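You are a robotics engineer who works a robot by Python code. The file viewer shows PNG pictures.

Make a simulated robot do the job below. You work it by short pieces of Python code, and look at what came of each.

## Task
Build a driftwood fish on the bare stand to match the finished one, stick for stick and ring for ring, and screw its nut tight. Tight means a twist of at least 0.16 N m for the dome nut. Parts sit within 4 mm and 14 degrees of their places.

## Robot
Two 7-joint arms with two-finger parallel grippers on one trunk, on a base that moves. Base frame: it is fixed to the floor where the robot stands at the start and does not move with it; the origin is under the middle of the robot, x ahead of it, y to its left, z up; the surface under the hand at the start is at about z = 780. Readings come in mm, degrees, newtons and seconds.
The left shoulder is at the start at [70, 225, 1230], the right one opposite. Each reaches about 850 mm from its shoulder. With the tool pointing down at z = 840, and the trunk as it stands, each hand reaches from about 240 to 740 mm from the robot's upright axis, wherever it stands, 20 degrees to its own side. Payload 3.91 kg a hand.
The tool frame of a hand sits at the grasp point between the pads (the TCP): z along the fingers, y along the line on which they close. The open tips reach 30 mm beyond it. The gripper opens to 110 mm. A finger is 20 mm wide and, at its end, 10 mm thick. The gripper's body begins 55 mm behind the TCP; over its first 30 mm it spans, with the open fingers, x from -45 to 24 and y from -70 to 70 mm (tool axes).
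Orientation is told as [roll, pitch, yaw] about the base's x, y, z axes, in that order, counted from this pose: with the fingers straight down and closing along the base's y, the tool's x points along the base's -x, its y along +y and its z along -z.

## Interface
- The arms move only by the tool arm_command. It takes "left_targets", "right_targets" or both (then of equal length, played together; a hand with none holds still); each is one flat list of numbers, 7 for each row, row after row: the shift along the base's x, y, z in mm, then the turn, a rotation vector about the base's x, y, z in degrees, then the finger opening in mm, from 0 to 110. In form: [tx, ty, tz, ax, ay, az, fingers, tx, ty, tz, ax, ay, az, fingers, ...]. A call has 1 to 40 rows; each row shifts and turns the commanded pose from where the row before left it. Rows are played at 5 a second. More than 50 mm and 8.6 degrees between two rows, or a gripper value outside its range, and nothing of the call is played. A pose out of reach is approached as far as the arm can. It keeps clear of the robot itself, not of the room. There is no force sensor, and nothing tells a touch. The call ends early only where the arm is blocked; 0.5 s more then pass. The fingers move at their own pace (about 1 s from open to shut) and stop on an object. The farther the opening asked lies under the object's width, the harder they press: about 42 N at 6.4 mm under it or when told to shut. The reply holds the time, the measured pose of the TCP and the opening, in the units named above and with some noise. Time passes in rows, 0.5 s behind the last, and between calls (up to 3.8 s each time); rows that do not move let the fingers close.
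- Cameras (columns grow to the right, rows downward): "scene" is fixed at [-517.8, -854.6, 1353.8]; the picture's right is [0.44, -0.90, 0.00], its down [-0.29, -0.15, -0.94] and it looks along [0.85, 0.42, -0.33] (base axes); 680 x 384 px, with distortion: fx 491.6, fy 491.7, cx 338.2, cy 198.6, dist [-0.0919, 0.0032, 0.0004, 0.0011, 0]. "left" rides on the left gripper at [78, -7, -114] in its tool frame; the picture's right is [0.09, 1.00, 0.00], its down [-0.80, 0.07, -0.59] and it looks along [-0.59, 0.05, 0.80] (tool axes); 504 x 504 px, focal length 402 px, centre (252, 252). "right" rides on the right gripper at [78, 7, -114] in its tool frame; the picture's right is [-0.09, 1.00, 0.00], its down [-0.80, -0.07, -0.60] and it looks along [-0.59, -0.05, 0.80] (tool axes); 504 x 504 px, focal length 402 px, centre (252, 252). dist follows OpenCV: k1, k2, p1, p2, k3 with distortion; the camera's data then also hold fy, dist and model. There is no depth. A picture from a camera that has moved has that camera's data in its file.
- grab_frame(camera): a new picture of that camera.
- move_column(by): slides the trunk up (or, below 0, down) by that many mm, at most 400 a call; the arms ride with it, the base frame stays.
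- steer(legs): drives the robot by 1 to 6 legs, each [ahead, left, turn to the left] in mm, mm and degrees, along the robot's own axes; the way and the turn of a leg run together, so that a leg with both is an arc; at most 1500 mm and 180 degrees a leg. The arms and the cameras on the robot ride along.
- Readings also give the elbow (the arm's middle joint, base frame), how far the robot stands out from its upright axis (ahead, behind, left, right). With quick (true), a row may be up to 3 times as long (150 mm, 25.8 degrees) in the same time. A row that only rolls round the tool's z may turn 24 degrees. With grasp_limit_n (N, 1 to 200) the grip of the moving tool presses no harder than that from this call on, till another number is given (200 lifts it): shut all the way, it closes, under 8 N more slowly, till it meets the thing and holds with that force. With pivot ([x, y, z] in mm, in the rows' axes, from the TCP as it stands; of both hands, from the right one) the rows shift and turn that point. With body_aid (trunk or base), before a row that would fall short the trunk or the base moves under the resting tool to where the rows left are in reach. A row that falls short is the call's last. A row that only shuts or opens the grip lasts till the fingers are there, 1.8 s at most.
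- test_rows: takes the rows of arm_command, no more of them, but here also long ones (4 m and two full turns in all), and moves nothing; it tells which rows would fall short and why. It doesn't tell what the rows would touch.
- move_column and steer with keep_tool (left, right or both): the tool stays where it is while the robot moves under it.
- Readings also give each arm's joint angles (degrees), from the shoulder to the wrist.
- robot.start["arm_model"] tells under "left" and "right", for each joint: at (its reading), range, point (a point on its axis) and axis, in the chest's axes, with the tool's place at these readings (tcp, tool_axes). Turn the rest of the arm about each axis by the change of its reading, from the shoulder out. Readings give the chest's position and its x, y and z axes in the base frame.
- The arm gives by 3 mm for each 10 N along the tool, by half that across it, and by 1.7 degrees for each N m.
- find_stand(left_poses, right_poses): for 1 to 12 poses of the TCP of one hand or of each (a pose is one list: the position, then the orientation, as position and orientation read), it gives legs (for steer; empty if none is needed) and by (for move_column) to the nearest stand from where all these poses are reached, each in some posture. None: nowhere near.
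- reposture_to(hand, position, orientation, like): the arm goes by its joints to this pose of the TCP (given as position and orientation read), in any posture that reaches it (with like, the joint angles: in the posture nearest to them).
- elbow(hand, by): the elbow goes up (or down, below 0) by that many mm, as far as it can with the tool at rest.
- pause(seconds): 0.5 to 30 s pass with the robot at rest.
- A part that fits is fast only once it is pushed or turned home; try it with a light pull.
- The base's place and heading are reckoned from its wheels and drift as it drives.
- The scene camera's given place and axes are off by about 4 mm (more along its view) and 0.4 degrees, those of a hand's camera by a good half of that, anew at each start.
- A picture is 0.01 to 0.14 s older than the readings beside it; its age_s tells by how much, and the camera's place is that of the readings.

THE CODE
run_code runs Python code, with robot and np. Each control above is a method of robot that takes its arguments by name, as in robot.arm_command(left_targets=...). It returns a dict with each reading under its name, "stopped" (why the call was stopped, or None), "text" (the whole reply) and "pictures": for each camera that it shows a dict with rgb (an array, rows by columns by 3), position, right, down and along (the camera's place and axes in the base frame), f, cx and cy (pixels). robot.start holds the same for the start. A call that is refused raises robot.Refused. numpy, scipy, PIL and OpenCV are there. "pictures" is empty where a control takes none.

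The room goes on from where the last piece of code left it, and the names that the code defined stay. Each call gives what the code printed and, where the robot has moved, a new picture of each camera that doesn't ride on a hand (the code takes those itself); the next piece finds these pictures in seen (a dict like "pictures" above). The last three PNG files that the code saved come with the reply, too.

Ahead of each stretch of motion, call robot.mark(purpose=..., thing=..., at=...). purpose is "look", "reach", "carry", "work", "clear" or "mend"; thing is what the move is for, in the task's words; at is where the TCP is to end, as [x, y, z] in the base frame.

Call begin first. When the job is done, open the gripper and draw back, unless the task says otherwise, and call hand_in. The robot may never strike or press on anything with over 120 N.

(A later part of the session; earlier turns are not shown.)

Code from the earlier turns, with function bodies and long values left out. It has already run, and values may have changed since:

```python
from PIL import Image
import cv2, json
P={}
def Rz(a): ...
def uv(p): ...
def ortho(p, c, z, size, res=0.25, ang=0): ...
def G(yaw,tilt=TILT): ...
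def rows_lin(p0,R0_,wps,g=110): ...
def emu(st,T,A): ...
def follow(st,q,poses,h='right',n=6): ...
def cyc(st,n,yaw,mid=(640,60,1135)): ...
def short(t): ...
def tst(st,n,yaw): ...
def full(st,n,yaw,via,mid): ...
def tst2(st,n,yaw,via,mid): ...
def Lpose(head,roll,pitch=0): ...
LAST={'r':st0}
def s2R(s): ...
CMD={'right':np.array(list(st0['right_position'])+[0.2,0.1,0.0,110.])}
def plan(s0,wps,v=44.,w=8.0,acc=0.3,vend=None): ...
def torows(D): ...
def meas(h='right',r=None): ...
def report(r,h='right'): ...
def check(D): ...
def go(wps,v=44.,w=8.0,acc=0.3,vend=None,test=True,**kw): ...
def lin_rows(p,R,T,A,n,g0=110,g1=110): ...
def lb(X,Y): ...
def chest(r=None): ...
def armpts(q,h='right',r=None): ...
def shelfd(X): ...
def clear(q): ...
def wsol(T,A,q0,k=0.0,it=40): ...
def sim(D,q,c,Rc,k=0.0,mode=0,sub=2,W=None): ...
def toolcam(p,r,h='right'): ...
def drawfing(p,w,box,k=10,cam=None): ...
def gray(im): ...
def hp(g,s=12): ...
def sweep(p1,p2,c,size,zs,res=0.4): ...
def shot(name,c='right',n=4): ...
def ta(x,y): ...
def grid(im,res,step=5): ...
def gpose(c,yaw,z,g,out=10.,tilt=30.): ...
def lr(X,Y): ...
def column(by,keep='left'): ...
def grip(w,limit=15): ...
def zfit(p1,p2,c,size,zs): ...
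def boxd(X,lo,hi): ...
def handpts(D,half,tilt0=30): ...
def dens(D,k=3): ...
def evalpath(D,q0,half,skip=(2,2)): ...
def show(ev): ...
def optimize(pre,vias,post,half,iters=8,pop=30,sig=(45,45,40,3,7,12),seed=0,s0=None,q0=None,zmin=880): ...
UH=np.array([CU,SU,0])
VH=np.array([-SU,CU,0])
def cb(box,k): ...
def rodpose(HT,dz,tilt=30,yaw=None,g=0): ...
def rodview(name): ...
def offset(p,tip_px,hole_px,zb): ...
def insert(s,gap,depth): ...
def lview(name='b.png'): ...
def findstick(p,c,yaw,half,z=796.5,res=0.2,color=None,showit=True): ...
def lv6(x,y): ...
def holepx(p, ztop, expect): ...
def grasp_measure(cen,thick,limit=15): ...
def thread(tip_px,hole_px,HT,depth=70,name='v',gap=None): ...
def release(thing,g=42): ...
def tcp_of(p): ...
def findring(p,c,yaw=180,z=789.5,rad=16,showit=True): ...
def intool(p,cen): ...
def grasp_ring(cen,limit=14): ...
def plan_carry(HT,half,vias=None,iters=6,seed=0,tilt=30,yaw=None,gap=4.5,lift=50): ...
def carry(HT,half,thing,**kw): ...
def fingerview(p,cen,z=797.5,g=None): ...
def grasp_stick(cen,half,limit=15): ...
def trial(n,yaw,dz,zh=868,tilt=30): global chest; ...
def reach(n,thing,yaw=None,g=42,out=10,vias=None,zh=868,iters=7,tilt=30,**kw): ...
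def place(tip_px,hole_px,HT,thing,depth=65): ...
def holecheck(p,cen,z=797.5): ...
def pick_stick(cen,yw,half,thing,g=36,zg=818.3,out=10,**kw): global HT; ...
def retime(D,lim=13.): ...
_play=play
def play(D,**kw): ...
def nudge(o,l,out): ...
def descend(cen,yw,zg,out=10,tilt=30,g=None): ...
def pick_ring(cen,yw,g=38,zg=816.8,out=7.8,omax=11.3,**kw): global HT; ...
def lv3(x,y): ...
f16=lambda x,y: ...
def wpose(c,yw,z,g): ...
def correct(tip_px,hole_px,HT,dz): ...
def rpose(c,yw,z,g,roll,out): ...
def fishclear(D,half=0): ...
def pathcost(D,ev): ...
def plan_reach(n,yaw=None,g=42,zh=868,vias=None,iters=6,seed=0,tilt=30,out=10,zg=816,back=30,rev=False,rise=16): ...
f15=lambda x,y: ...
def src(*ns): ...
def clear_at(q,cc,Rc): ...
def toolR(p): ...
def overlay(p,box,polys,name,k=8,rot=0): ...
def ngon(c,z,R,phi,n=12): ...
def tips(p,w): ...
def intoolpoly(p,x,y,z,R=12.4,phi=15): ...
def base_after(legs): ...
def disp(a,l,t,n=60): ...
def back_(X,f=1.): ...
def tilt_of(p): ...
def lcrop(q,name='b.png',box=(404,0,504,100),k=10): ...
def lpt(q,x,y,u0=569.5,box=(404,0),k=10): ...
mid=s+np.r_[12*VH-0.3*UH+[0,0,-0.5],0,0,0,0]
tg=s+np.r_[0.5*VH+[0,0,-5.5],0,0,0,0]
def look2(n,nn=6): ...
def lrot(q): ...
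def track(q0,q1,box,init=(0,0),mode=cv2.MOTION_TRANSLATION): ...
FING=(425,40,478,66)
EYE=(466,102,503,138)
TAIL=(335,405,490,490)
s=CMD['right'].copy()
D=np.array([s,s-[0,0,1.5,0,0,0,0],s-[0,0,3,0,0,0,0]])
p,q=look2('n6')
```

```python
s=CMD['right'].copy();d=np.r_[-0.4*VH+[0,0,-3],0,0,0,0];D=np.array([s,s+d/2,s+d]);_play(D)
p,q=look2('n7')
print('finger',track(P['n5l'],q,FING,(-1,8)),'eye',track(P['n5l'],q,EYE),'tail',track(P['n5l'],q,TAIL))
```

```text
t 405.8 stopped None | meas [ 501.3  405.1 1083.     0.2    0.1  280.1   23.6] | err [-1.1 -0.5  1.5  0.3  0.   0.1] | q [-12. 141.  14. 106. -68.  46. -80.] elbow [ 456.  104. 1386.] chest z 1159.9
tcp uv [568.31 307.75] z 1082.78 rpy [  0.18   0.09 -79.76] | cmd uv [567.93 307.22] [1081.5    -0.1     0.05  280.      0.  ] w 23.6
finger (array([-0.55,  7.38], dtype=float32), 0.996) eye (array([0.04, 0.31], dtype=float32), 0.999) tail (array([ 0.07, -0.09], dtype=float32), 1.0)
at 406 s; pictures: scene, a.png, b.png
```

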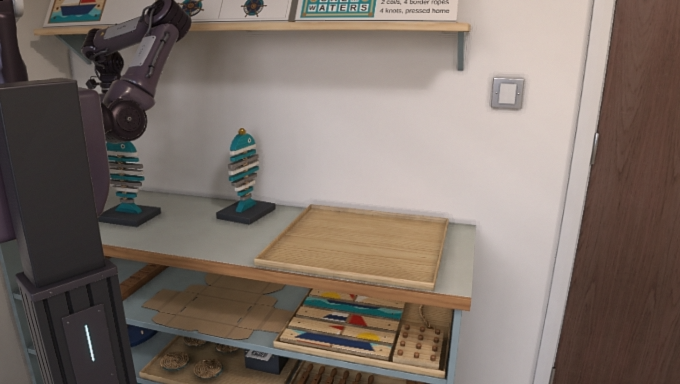

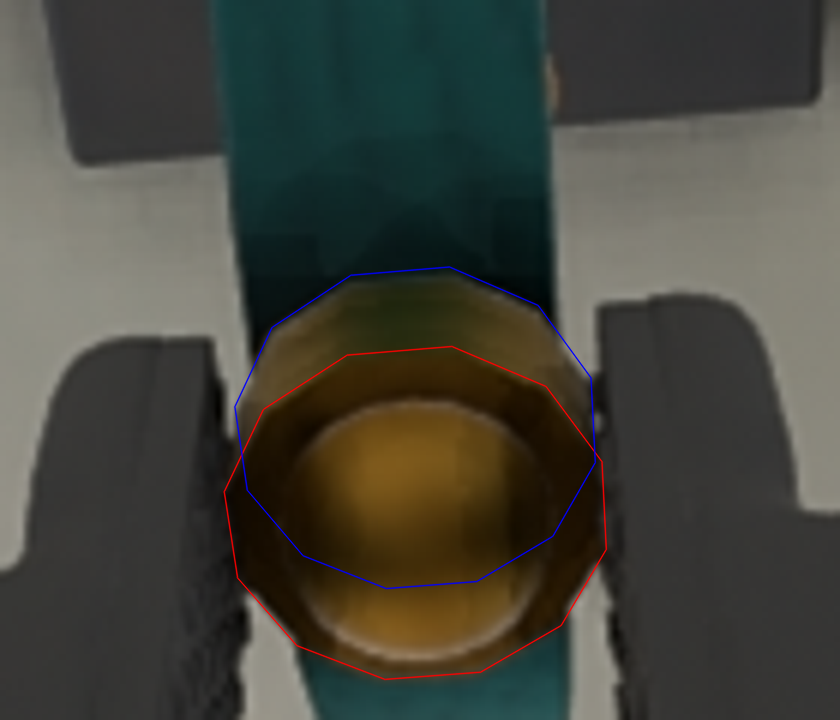

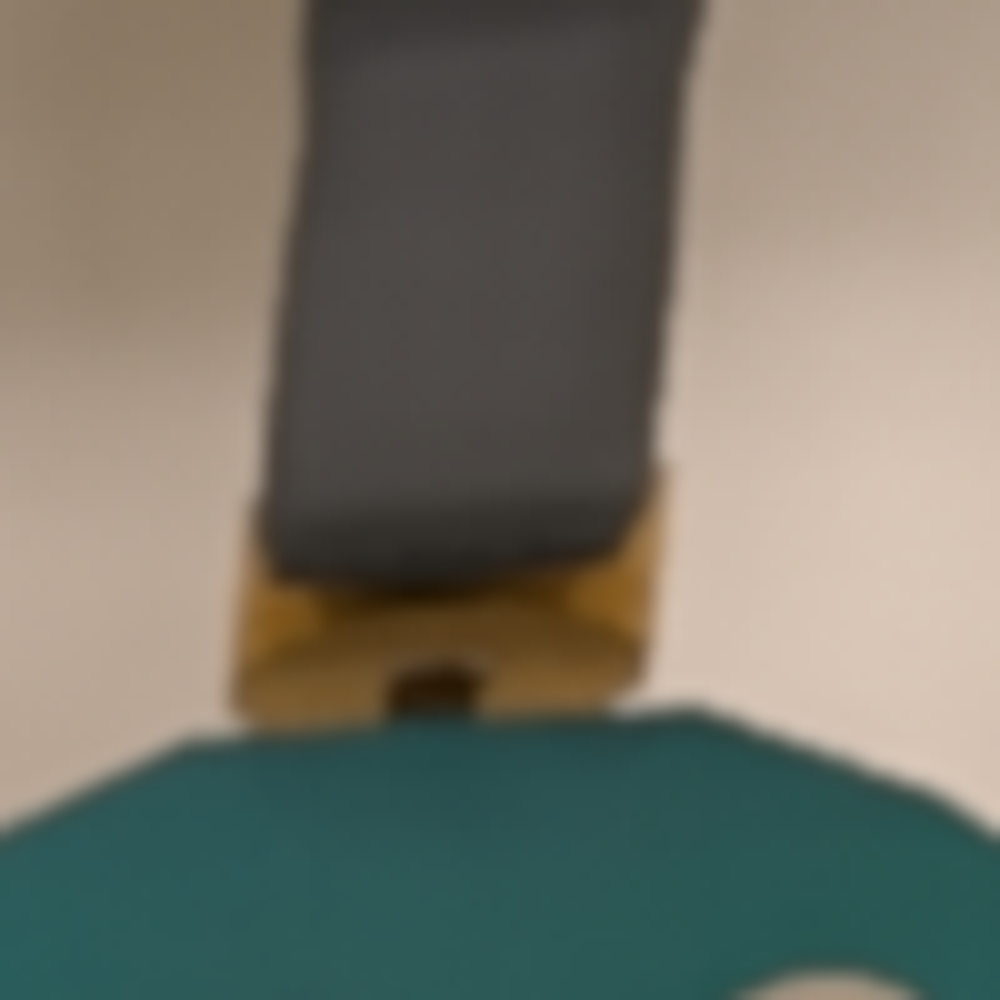

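```python
def roll(dyaw,dz=0.,dxy=(0,0),wmax=20.,g=None,gfirst=None,**kw):
    s=CMD['right'].copy();A=abs(dyaw)
    n=max(2,int(np.ceil(A/wmax+1)));w=np.ones(n);w[0]=w[-1]=0.5;f=np.r_[0,np.cumsum(w)/w.sum()]
    D=np.array([s+np.r_[dxy[0]*UH+dxy[1]*VH+[0,0,dz],0,0,dyaw,0]*x for x in f])
    if g is not None: D[1:,6]=g
    return D
robot.mark(purpose='work',thing='screw the dome nut tight',at=[502.5,405.5,1076.5])
D=roll(-90,-0.6,wmax=18);print(len(D),np.diff(D[:,5]));_play(D)
p,q=look2('s1')
print('eye',track(P['n5l'],q,EYE),'tail',track(P['n5l'],q,TAIL))
```

```text
7 [ -9. -18. -18. -18. -18.  -9.]
t 407.4 stopped None | meas [ 502.4  404.6 1083.1   -0.1   -0.1  190.1   22.6] | err [-0.  -1.   2.2  0.  -0.2  0.1] | q [-15. 137.  19. 104. -75.  43.   8.] elbow [ 473.  105. 1370.] chest z 1160.0
tcp uv [567.51 306.5 ] z 1083.18 rpy [  -0.24   -0.24 -169.9 ] | cmd uv [567.93 307.22] [1080.9    -0.1     0.05  190.      0.  ] w 22.6
eye (array([-0.04,  0.43], dtype=float32), 0.997) tail (array([-0.01, -0.05], dtype=float32), 1.0)
at 407 s; pictures: scene, a.png, b.png
```

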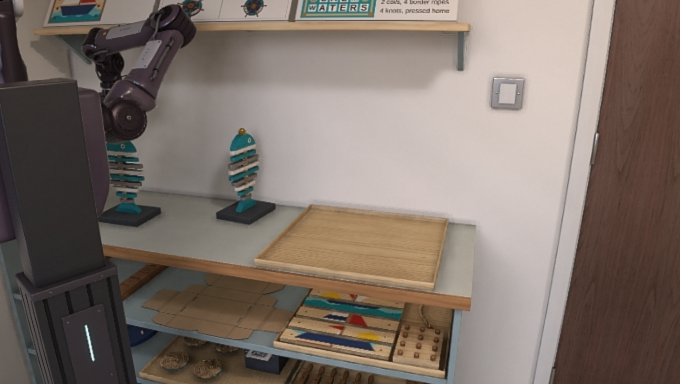

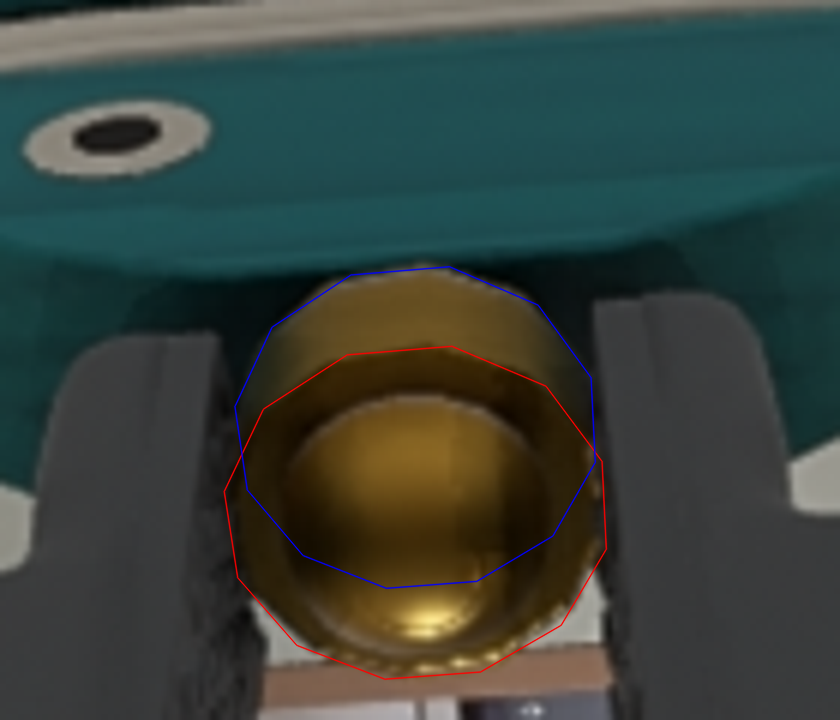

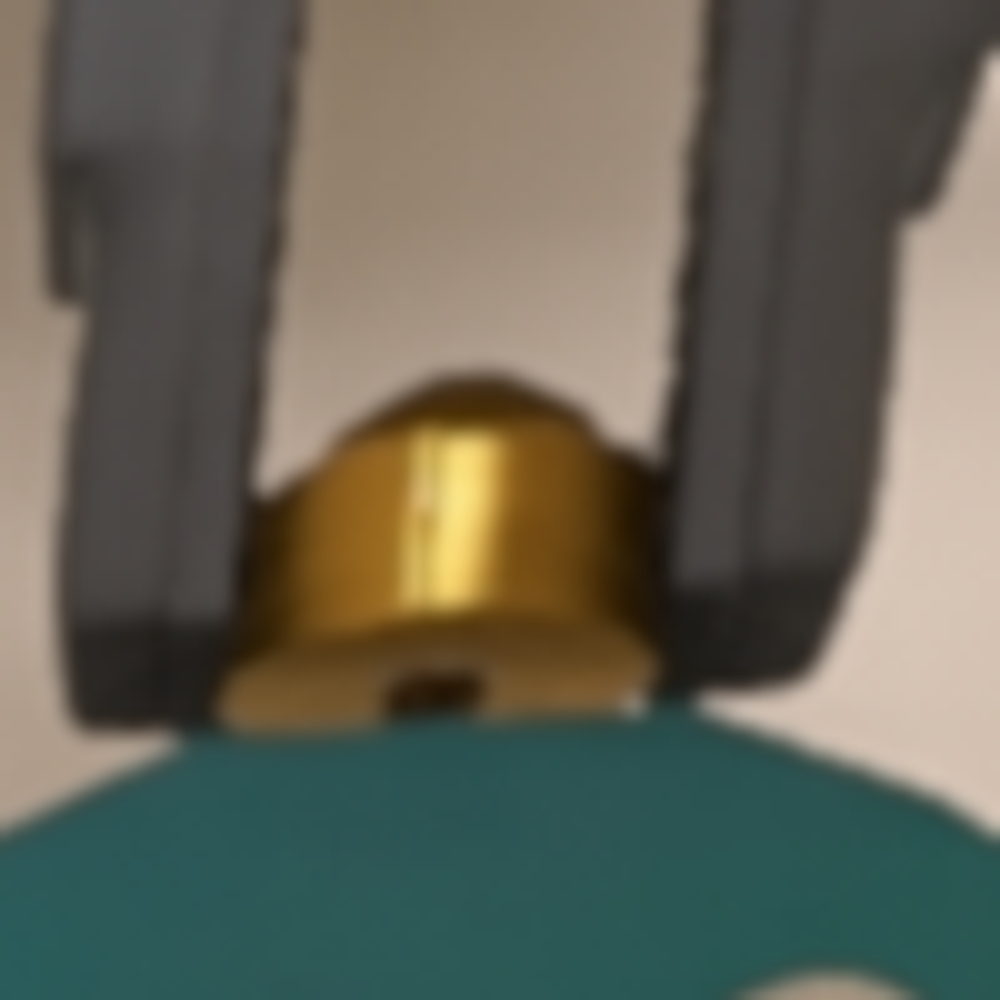

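```python
def rc(p,box=(205,160,305,250),k=9,gam=0.6): 
    a=(255*(np.clip(p['rgb'],0,255)/255)**gam).astype(np.uint8);return np.array(Image.fromarray(a).crop(box).resize(((box[2]-box[0])*k,(box[3]-box[1])*k),Image.BICUBIC))
Image.fromarray(np.hstack([rc(P['n7']),rc(P['s1'])])).save('a.png')
def lc(q,box=(418,45,478,95),k=15,gam=0.7):
    a=(255*(np.clip(lrot(q),0,255)/255)**gam).astype(np.uint8);return np.array(Image.fromarray(a).crop(box).resize(((box[2]-box[0])*k,(box[3]-box[1])*k),Image.BICUBIC))
Image.fromarray(np.hstack([lc(P['n7l']),lc(P['s1l'])])).save('b.png')
print(LAST['r']['text']);print(clear(LAST['r']['right_joint angles']))
```

```text
t: 407.4
left_position: [340.8, 427.3, 939.1]
left_orientation: [-89.9, 0.2, 86.3]
left_gripper_width: 109.9
left_joint angles: [66.2, 22.5, -106.9, 102.9, 21.9, -1.9, 152.9]
left_elbow: [-186.8, 498.1, 1038.5]
right_position: [502.4, 404.6, 1083.1]
right_orientation: [-0.1, -0.1, -169.9]
right_gripper_width: 22.6
right_joint angles: [-14.6, 136.6, 19.4, 104.3, -74.6, 42.6, 7.5]
right_elbow: [472.9, 105.1, 1369.7]
right joints allow a turn about the tool's z of: [160.0, -180.0]
trunk travel left (down, up): [-655.0, 285.0]
robot x, y, heading: [24.9, 93.3, 72.6]
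stands out: [502.0, 265.0, 388.0, 506.0]
chest position: [25.1, 94.9, 1160.0]
chest axes: [[0.2963, 0.9551, -0.0031], [-0.9551, 0.2963, 0.0006], [0.0015, 0.0028, 1.0]]
32.95044715808183
at 407 s; pictures: a.png, b.png
```

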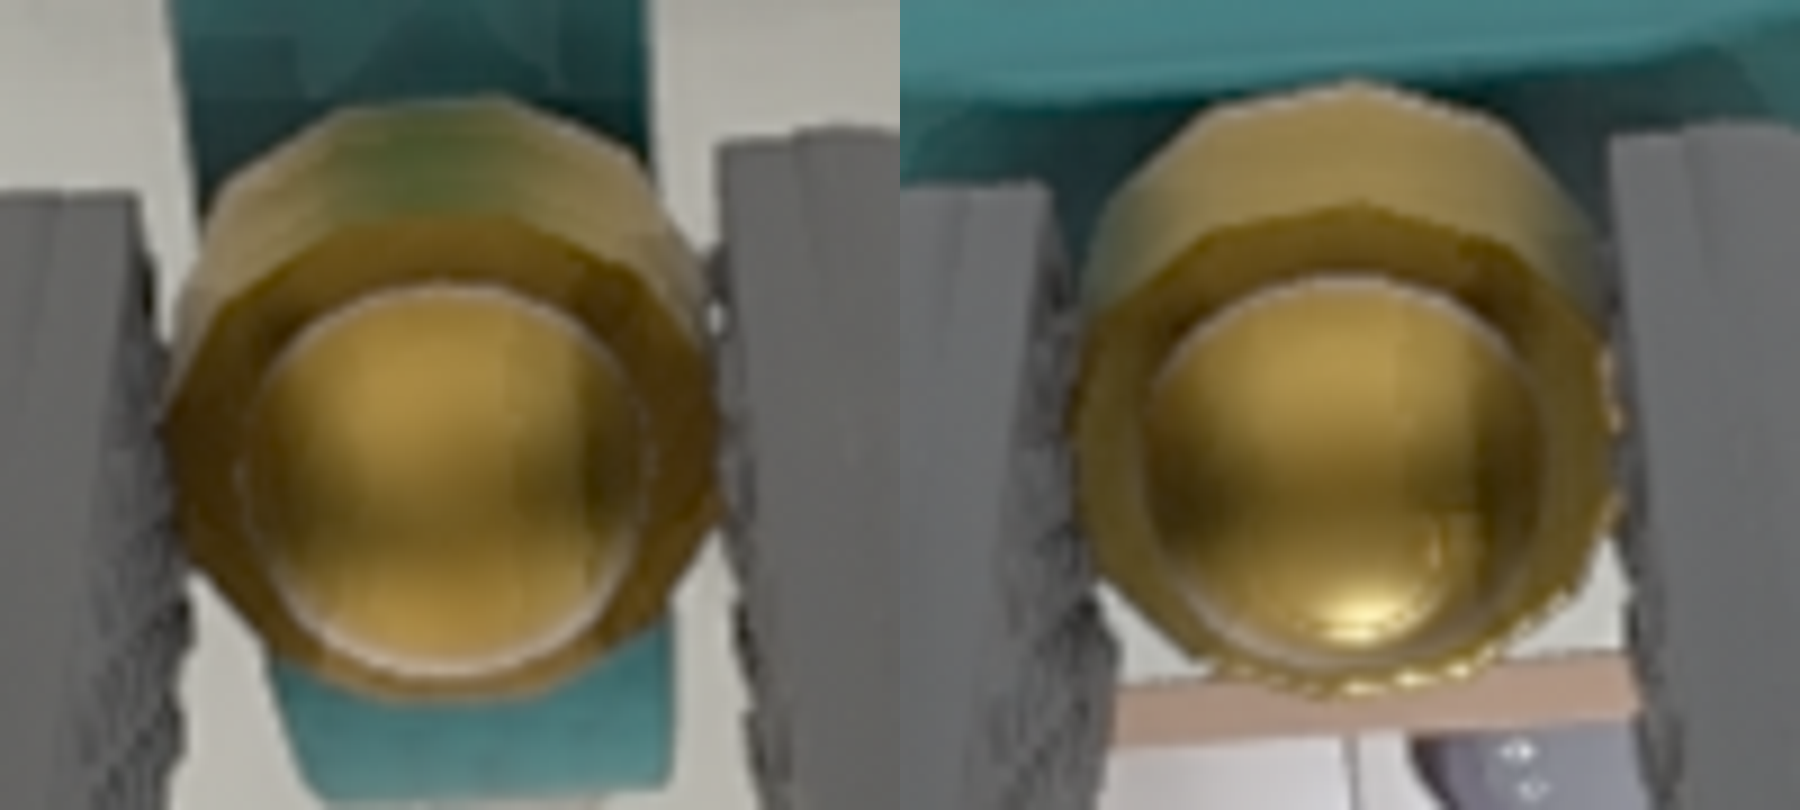

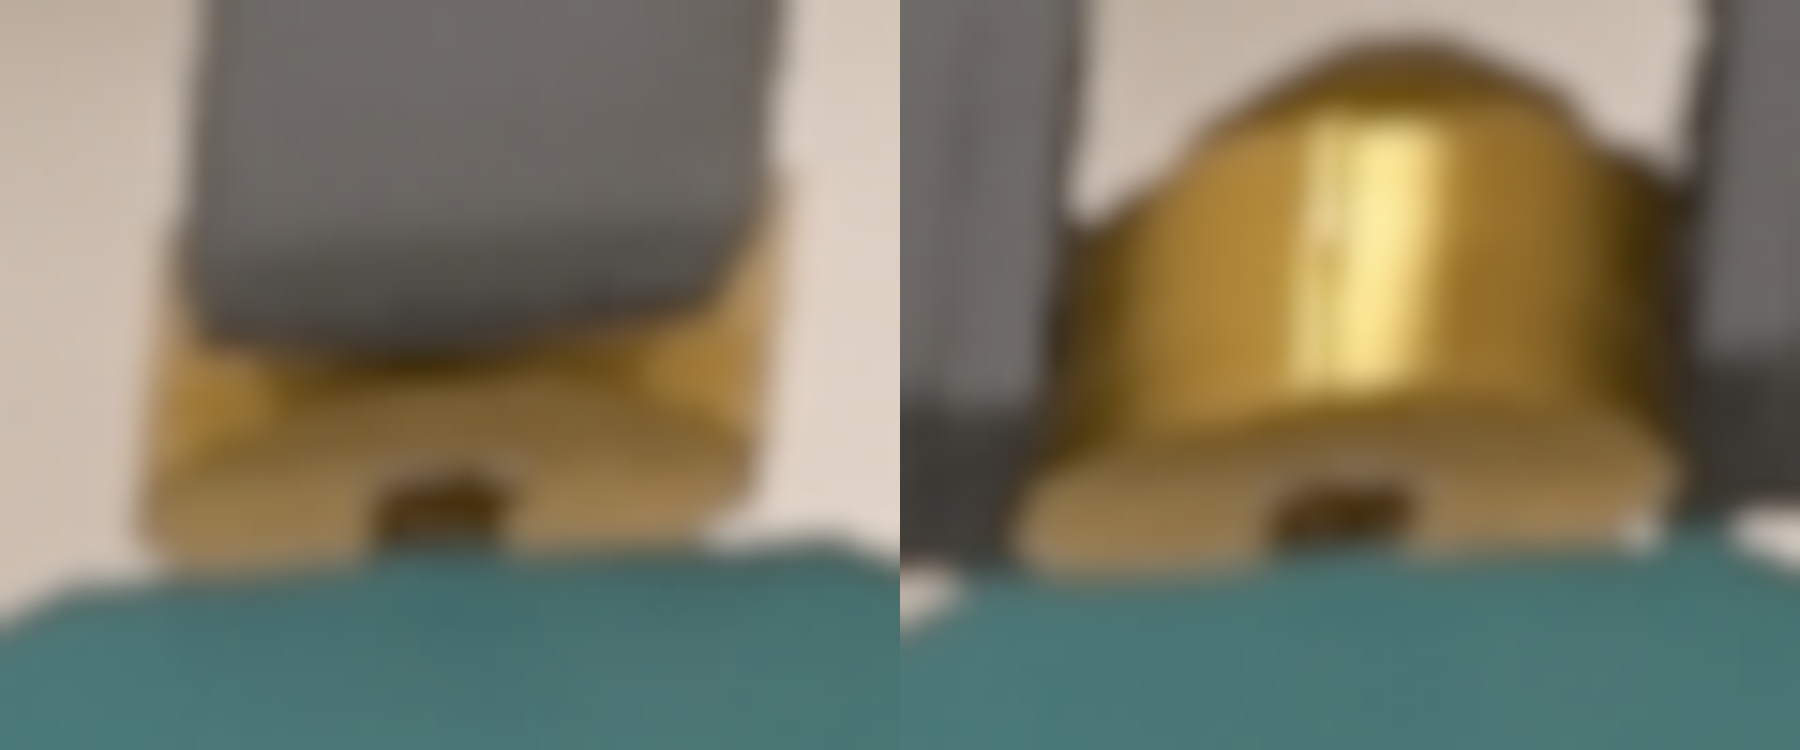

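```python
D=roll(-150,-0.7,wmax=22);print(len(D),np.diff(D[:,5]));print(check(D));_play(D)
p,q=look2('s2')
print('eye',track(P['n5l'],q,EYE),'tail',track(P['n5l'],q,TAIL),LAST['r']["right joints allow a turn about the tool's z of"],clear(LAST['r']['right_joint angles']))
Image.fromarray(np.hstack([rc(P['s1']),rc(P['s2'])])).save('a.png');Image.fromarray(np.hstack([lc(P['s1l']),lc(P['s2l'])])).save('b.png')
```

```text
9 [-10.71428571 -21.42857143 -21.42857143 -21.42857143 -21.42857143 -21.42857143 -21.42857143 -10.71428571]
ok
t 409.3 stopped None | meas [ 502.2  404.6 1082.6    0.2   -0.2   39.6   22.6] | err [-0.2 -1.   2.4  0.3 -0.2 -0.4] | q [-15. 135.  21. 104. -76.  41. 158.] elbow [ 478.  101. 1365.] chest z 1161.3
tcp uv [568.64 306.95] z 1082.64 rpy [ 0.08 -0.23 39.86] | cmd uv [567.93 307.22] [1080.2    -0.1     0.05   40.      0.  ] w 22.6
eye (array([-0.69,  0.14], dtype=float32), 0.997) tail (array([-0.52, -0.11], dtype=float32), 1.0) [10.0, -330.0] 33.82936624356721
at 409 s; pictures: scene, a.png, b.png
```

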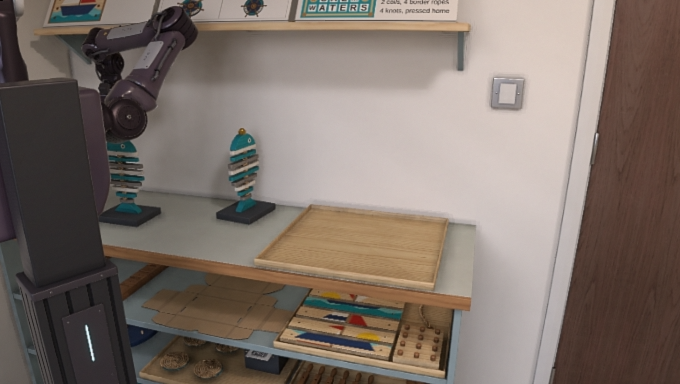

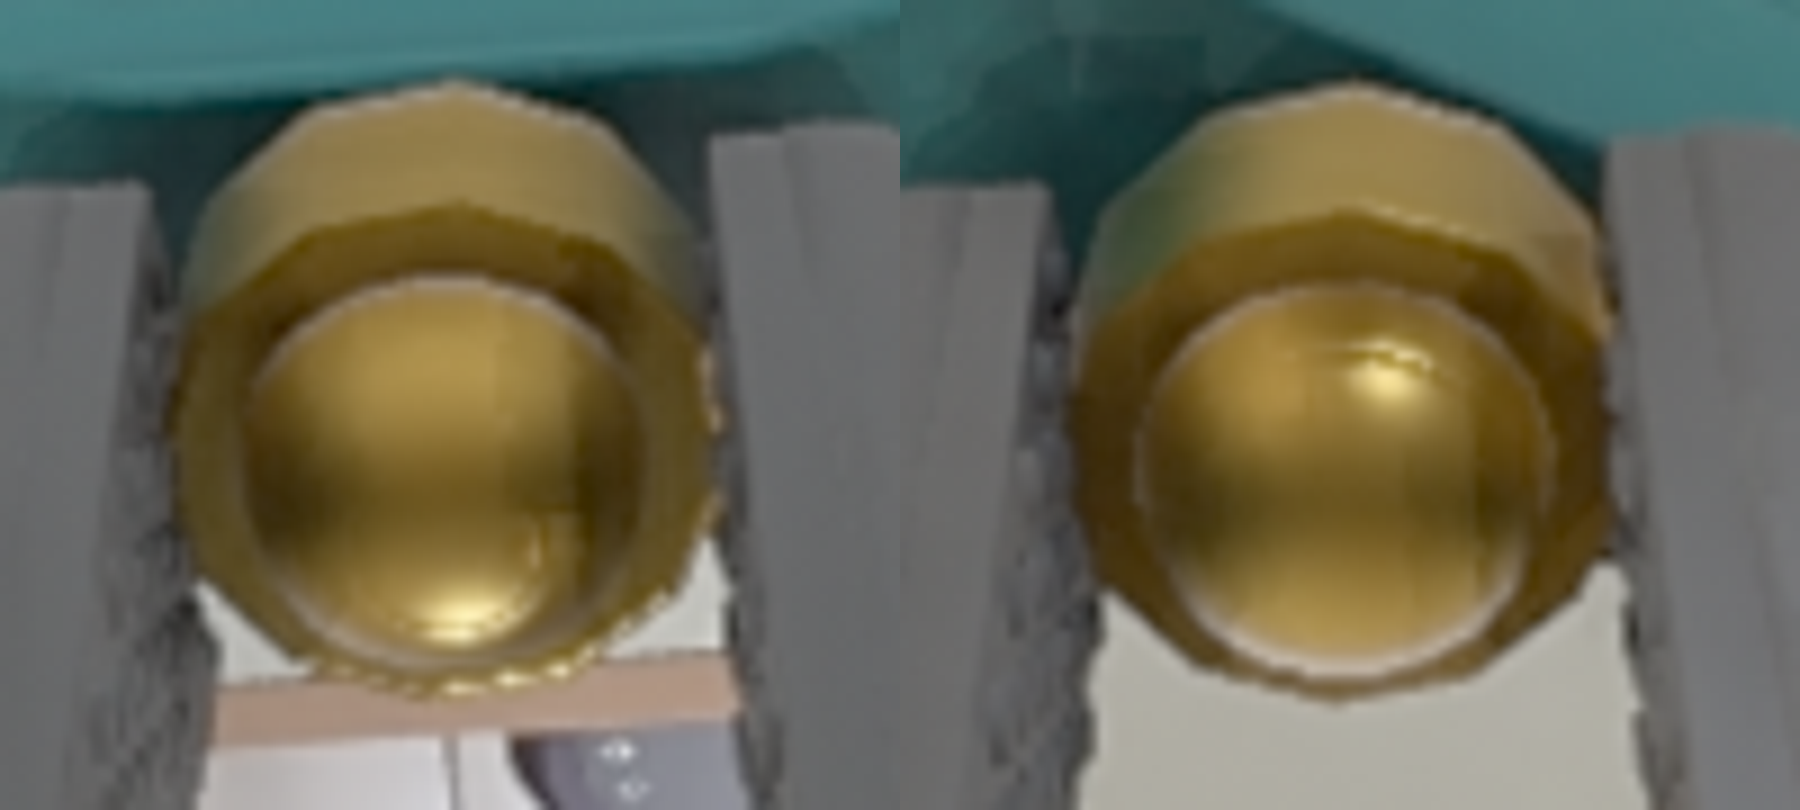

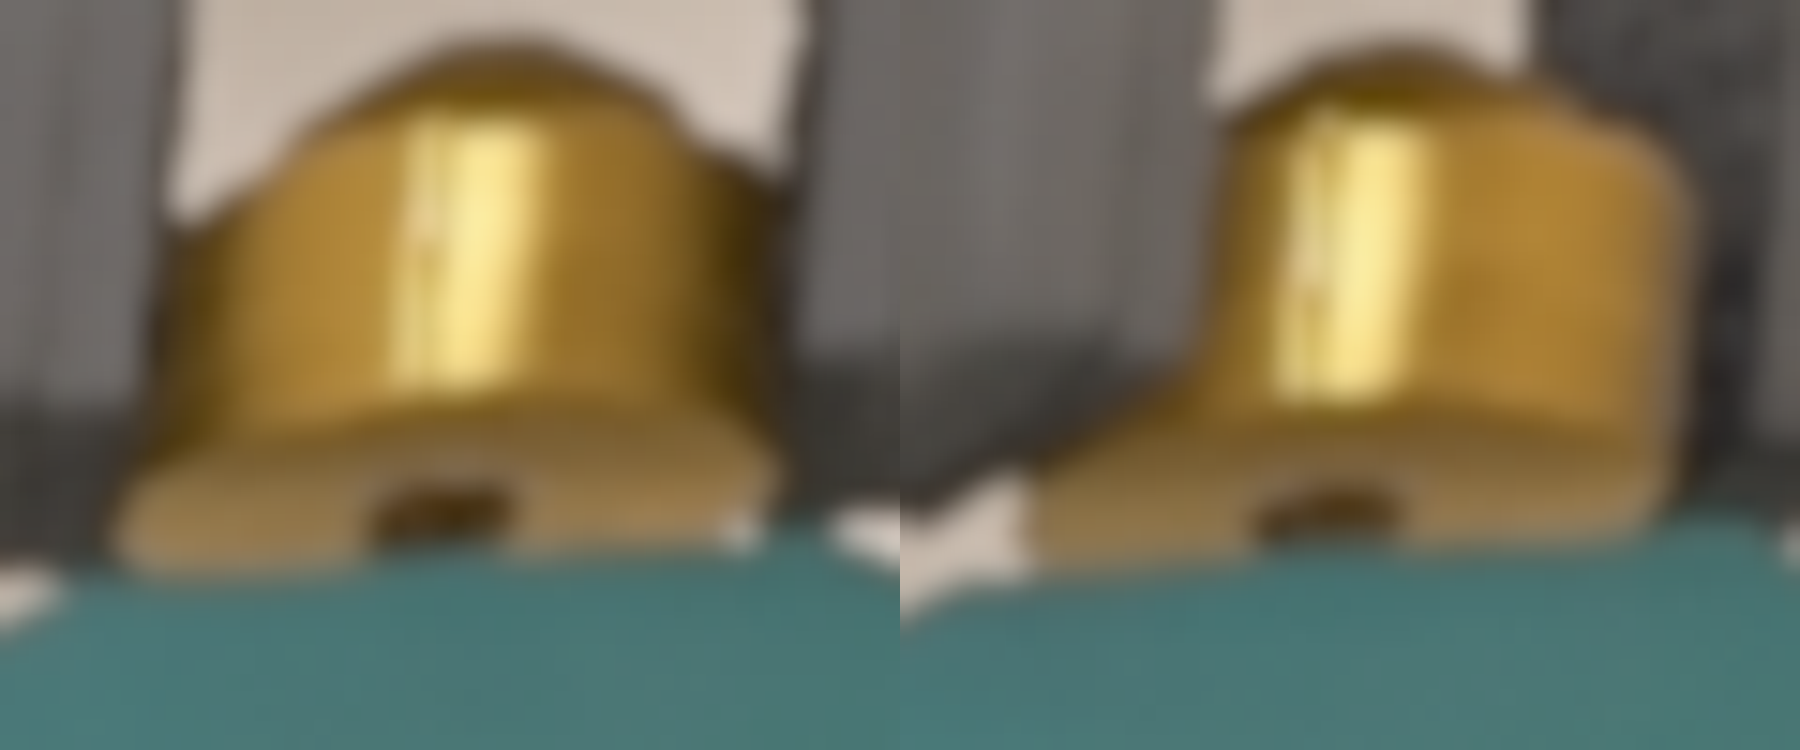

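```python
from scipy.ndimage import map_coordinates
def profile(q,x0_,x1_,y0_=40,y1_=95):
    a=lrot(q);return a[y0_:y1_,x0_:x1_].mean(1)
np.set_printoptions(linewidth=200)
import matplotlib
def edges(q,xs=(446,450)):
    a=lrot(q);ys=np.arange(40,95,0.05)
    pr=np.stack([map_coordinates(a[:,xs[0]:xs[1],c].mean(1),[ys],order=3) for c in range(3)],1)
    return ys,pr
for n in ['n5l','n6l','n7l','s1l','s2l']:
    q=P[n];e=track(P['n5l'],q,EYE)[0];x=447+int(round(e[0]))
    ys,pr=edges(q,(x-1,x+3));L=pr.mean(1);g=np.gradient(L,ys)
    m=(ys>66)&(ys<80);yb=ys[m][np.argmin(g[m])]
    gb=np.gradient(pr[:,2]-pr[:,0],ys);m=(ys>78)&(ys<86);yh=ys[m][np.argmax(gb[m])]
    B=lpt(q,x+1,yb+0.5,u0=569.5-3.2,box=(0,0),k=1);H=lpt(q,x+1,yh+0.5,u0=569.5-11,box=(0,0),k=1)
    print(n,'eye',e,'bore edge y %.2f head y %.2f'%(yb,yh),'bore-eye %.2f'%(yb-e[1]),'z',B[2].round(2),H[2].round(2),'gap %.2f'%(B[2]-H[2]))
```

```text
Traceback (most recent call last):
  File "code146", line 5, in <module>
    import matplotlib
ModuleNotFoundError: No module named 'matplotlib'
at 409 s; pictures: none, as the robot has not moved
```

```python
def edges(q,xs=(446,450)):
    a=lrot(q);ys=np.arange(40,95,0.05)
    pr=np.stack([map_coordinates(a[:,xs[0]:xs[1],c].mean(1),[ys],order=3) for c in range(3)],1)
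    return ys,pr
def gapm(n):
    q=P[n];e=track(P['n5l'],q,EYE)[0];x=447+int(round(e[0]))
    ys,pr=edges(q,(x-1,x+3));L=pr.mean(1);g=np.gradient(L,ys)
    m=(ys>66)&(ys<80.5);yb=ys[m][np.argmin(g[m])]
    gb=np.gradient(pr[:,2]-pr[:,0],ys);m=(ys>78)&(ys<86);yh=ys[m][np.argmax(gb[m])]
    m=(ys>52)&(ys<84);gr=np.gradient(pr[:,0],ys);yn=ys[m][np.argmin(gr[m])]
    m=(ys>42)&(ys<62);gt=np.gradient(pr[:,2],ys);yt=ys[m][np.argmin(gt[m])]
    B=lpt(q,x+1,yb+0.5,u0=569.5-3.2,box=(0,0),k=1);H=lpt(q,x+1,yh+0.5,u0=569.5-11,box=(0,0),k=1)
    print(n,'eye',e,'bore edge y %.2f head y %.2f'%(yb,yh),'| rel. eye: bore %.2f nut bottom edge %.2f dome top %.2f'%(yb-e[1],yn-e[1],yt-e[1]),'z',B[2].round(2),H[2].round(2),'gap %.2f'%(B[2]-H[2]))
for n in ['n5l','n6l','n7l','s1l','s2l']: gapm(n)
```

```text
n5l eye [0. 0.] bore edge y 69.70 head y 80.75 | rel. eye: bore 69.70 nut bottom edge 69.50 dome top 60.60 z 1057.02 1047.32 gap 9.70
n6l eye [-0.09 -0.01] bore edge y 74.45 head y 80.80 | rel. eye: bore 74.46 nut bottom edge 74.31 dome top 58.31 z 1054.06 1047.29 gap 6.77
n7l eye [0.04 0.31] bore edge y 76.55 head y 81.10 | rel. eye: bore 76.24 nut bottom edge 76.09 dome top 59.99 z 1053.01 1047.36 gap 5.65
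s1l eye [-0.04  0.43] bore edge y 70.45 head y 81.00 | rel. eye: bore 70.02 nut bottom edge 70.02 dome top 47.07 z 1056.95 1047.55 gap 9.40
s2l eye [-0.69  0.14] bore edge y 71.10 head y 81.00 | rel. eye: bore 70.96 nut bottom edge 70.96 dome top 47.91 z 1056.36 1047.37 gap 8.99
at 409 s; pictures: none, as the robot has not moved
```

```python
def unwind(a,dz,g=34.):
    s=CMD['right'].copy();o=s.copy();o[6]=g
    D=roll(a,0,wmax=23.5,g=g);f=np.minimum(1,np.arange(len(D))/3.);D[:,2]+=dz*f
    return np.vstack([s,o,D[1:]])
D=unwind(324,2.8);print(len(D),check(D));_play(D)
p,q=look2('u1');gapm('u1l');print(LAST['r']["right joints allow a turn about the tool's z of"],clear(LAST['r']['right_joint angles']))
Image.fromarray(np.hstack([lc(P['s2l']),lc(P['u1l'])])).save('b.png')
```

```text
17 ok
t 413.3 stopped None | meas [ 501.8  404.4 1083.2    0.     0.3  364.    33.7] | err [-0.6 -1.2  0.2  0.1  0.2  0. ] | q [ -12.  142.   13.  106.  -67.   46. -164.] elbow [ 453.  100. 1387.] chest z 1160.1
tcp uv [568.67 306.86] z 1084.16 rpy [0.1  0.19 4.06] | cmd uv [567.93 307.22] [1083.     -0.1     0.05  364.     34.  ] w 33.7
u1l eye [0.21 0.3 ] bore edge y 71.20 head y 80.90 | rel. eye: bore 70.90 nut bottom edge 70.90 dome top 47.65 z 1056.27 1047.41 gap 8.86
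[340.0, -10.0] 34.02413217253206
at 413 s; pictures: scene, a.png, b.png
```

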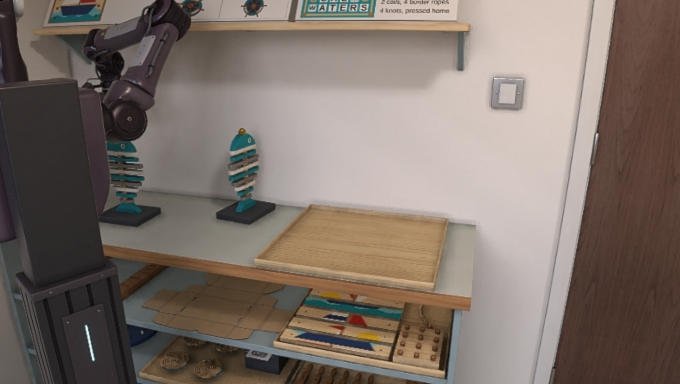

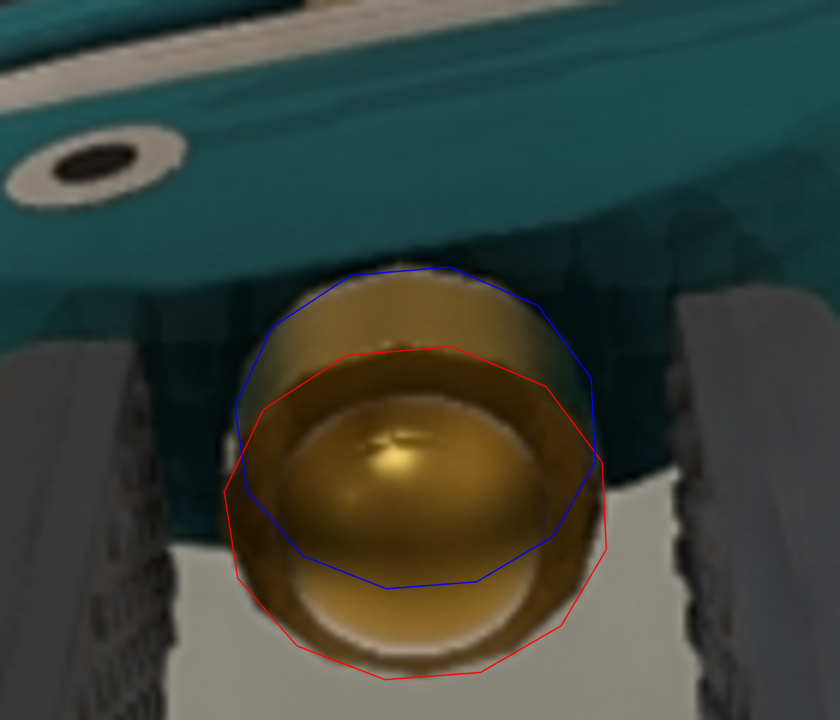

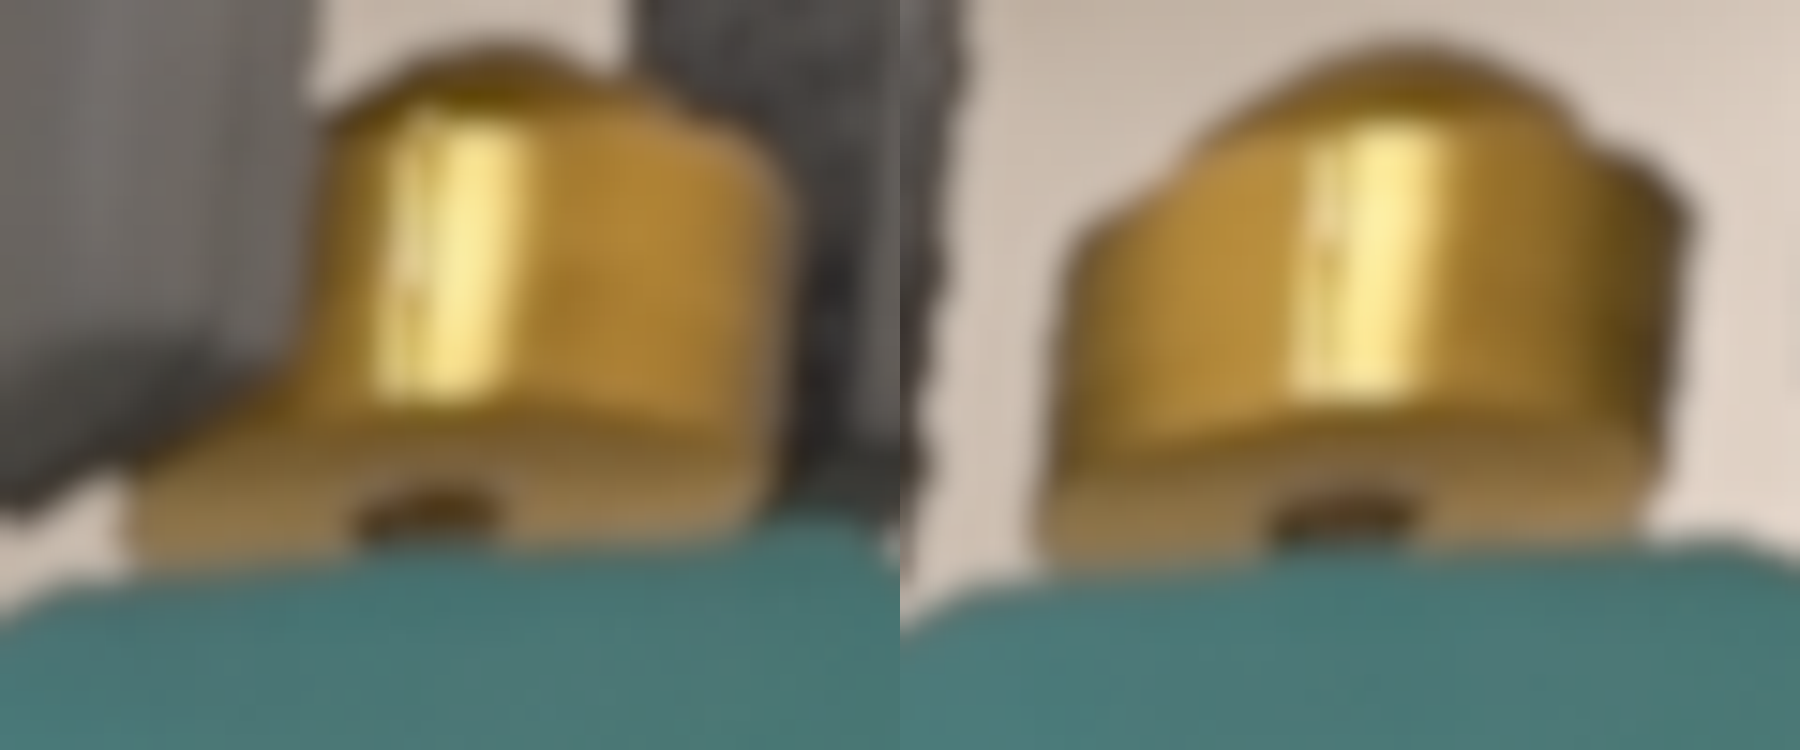

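```python
def stroke(a,dz,dxy=(0,0),wmax=22.):
    s=CMD['right'].copy();o=s.copy();o[6]=0
    D=roll(-a,dz,wmax=wmax,g=0);f=np.minimum(1,np.arange(len(D))/2.);D[:,:3]+=f[:,None]*(dxy[0]*UH+dxy[1]*VH)
    return np.vstack([s,o,D[1:]])
D=stroke(330,-2.4,(0,-0.3));print(len(D),check(D));_play(D)
p,q=look2('s3');gapm('s3l');print('tail',track(P['n5l'],q,TAIL),LAST['r']["right joints allow a turn about the tool's z of"],clear(LAST['r']['right_joint angles']))
Image.fromarray(np.hstack([rc(P['s2']),rc(P['s3'])])).save('a.png');Image.fromarray(np.hstack([lc(P['s2l']),lc(P['s3l'])])).save('b.png')
```

```text
18 ok
t 418.1 stopped None | meas [ 502.1  404.2 1081.7    0.2   -0.1   33.9   22.8] | err [-0.4 -1.1  1.1  0.3 -0.2 -0.1] | q [-15. 135.  21. 104. -76.  41. 163.] elbow [ 476.  102. 1366.] chest z 1160.5
tcp uv [569.14 307.51] z 1081.18 rpy [ 0.16 -0.27 33.95] | cmd uv [567.93 306.92] [1080.6    -0.1     0.05   34.      0.  ] w 22.8
s3l eye [0.13 0.05] bore edge y 72.25 head y 81.00 | rel. eye: bore 72.20 nut bottom edge 72.20 dome top 49.20 z 1055.5 1047.23 gap 8.27
tail (array([ 0.08, -0.03], dtype=float32), 1.0) [10.0, -340.0] 33.23357738050882
at 418 s; pictures: scene, a.png, b.png
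```

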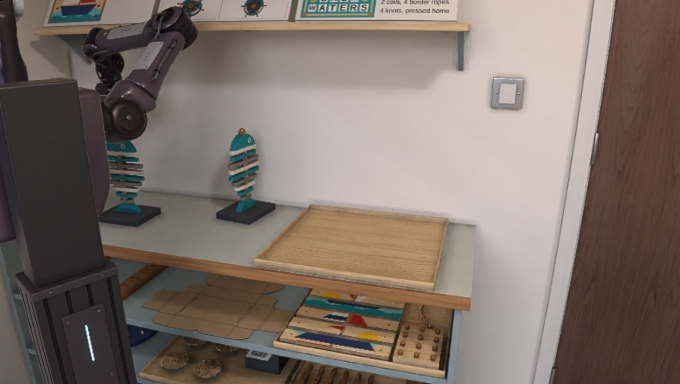

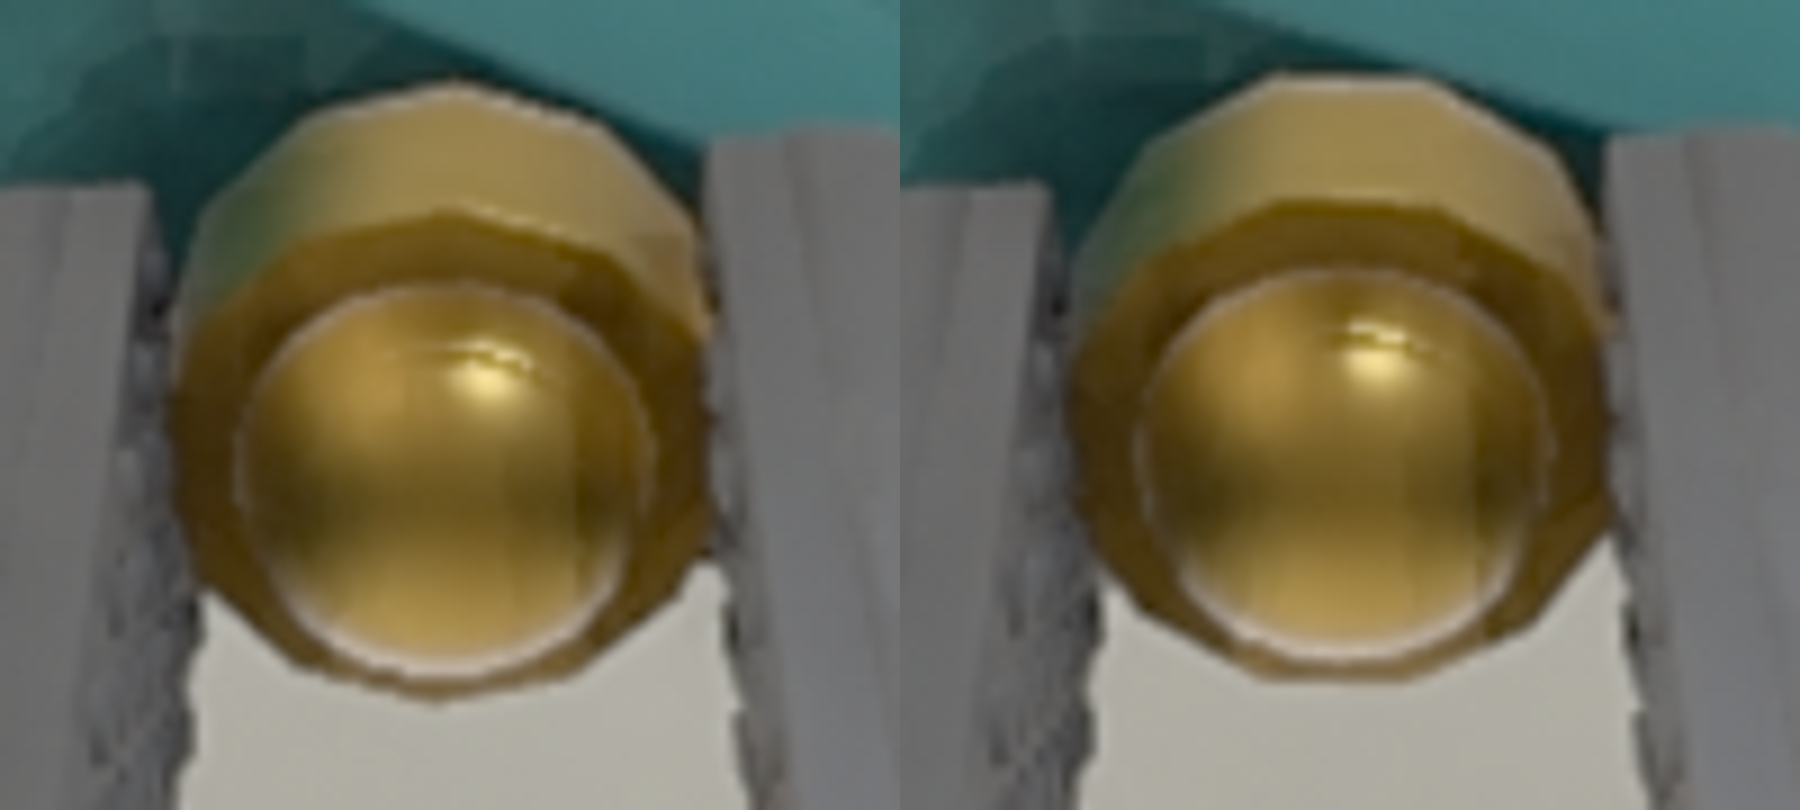

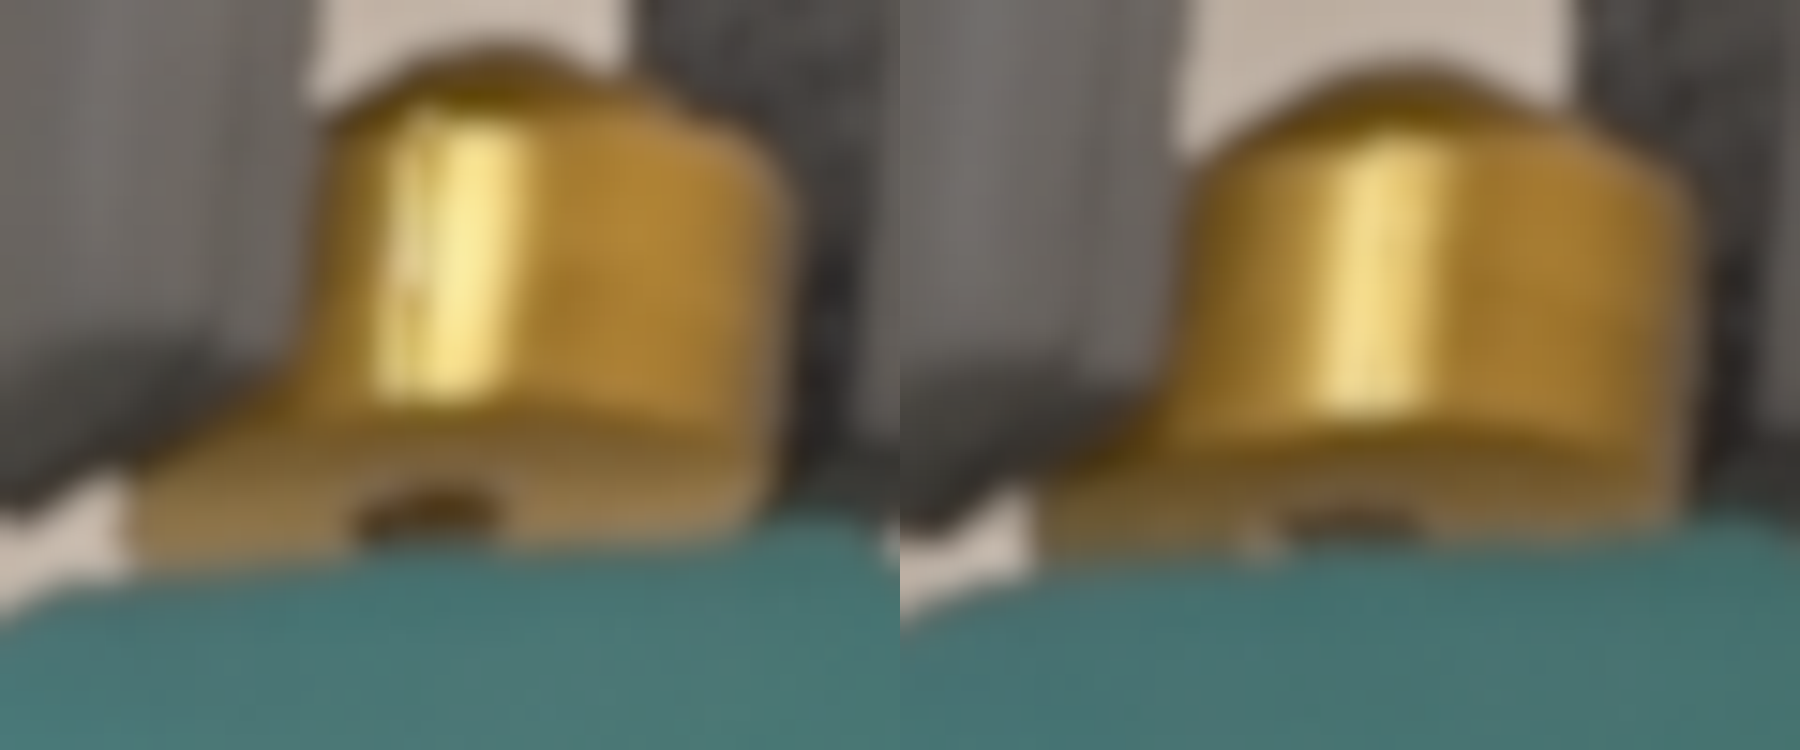

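```python
def cycle(a_back=330,a_fwd=330,up=0.8,down=-1.72,dxy=(0,0),**kw):
    s=CMD['right'].copy();U=unwind(a_back,up,g=32.);CMD['right']=U[-1].copy();S=stroke(a_fwd,down,dxy);CMD['right']=s
    D=np.vstack([U,S[1:]]);c_=check(D)
    if c_!='ok': print('NOT PLAYED',c_);return None
    return _play(D,**kw)
prev='s3'
for n in ('s4','s5'):
    r=cycle()
    if r is None or r['stopped']: break
    p,q=look2(n);gapm(n+'l');tl=track(P['n5l'],q,TAIL);print('tail',tl,clear(LAST['r']['right_joint angles']))
    if np.abs(tl[0]).max()>1.5: break
Image.fromarray(np.hstack([rc(P[k],k=6) for k in ('s3','s4',n)])).save('a.png');Image.fromarray(np.hstack([lc(P[k+'l'],k=10) for k in ('s3','s4',n)])).save('b.png')
```

```text
t 427.0 stopped None | meas [ 502.6  403.9 1079.2    0.3    0.2   33.9   22.8] | err [ 0.1 -1.4 -0.5  0.4  0.2 -0.1] | q [-15. 136.  20. 105. -75.  42. 164.] elbow [ 476.  102. 1369.] chest z 1160.6
tcp uv [568.67 306.81] z 1080.42 rpy [ 0.27  0.21 33.86] | cmd uv [567.93 306.92] [1079.68   -0.1     0.05   34.      0.  ] w 22.8
s4l eye [-0.36  0.26] bore edge y 74.20 head y 81.00 | rel. eye: bore 73.94 nut bottom edge 73.94 dome top 50.59 z 1054.44 1047.38 gap 7.06
tail (array([-0.14, -0.12], dtype=float32), 1.0) 34.79235316586194
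t 435.6 stopped None | meas [ 502.6  404.1 1078.7   -0.1    0.    33.7   24. ] | err [ 0.1 -1.2 -0.1  0.  -0.  -0.3] | q [-16. 134.  22. 104. -77.  40. 164.] elbow [ 481.  104. 1362.] chest z 1160.1
tcp uv [568.62 306.55] z 1078.92 rpy [-0.09  0.02 33.7 ] | cmd uv [567.93 306.92] [1078.76   -0.1     0.05   34.      0.  ] w 24.0
s5l eye [-0.1  -0.39] bore edge y 75.20 head y 80.60 | rel. eye: bore 75.59 nut bottom edge 75.59 dome top 51.89 z 1053.48 1047.3 gap 6.18
tail (array([-0.06, -0.17], dtype=float32), 1.0) 34.33713833588919
at 436 s; pictures: scene, a.png, b.png
```

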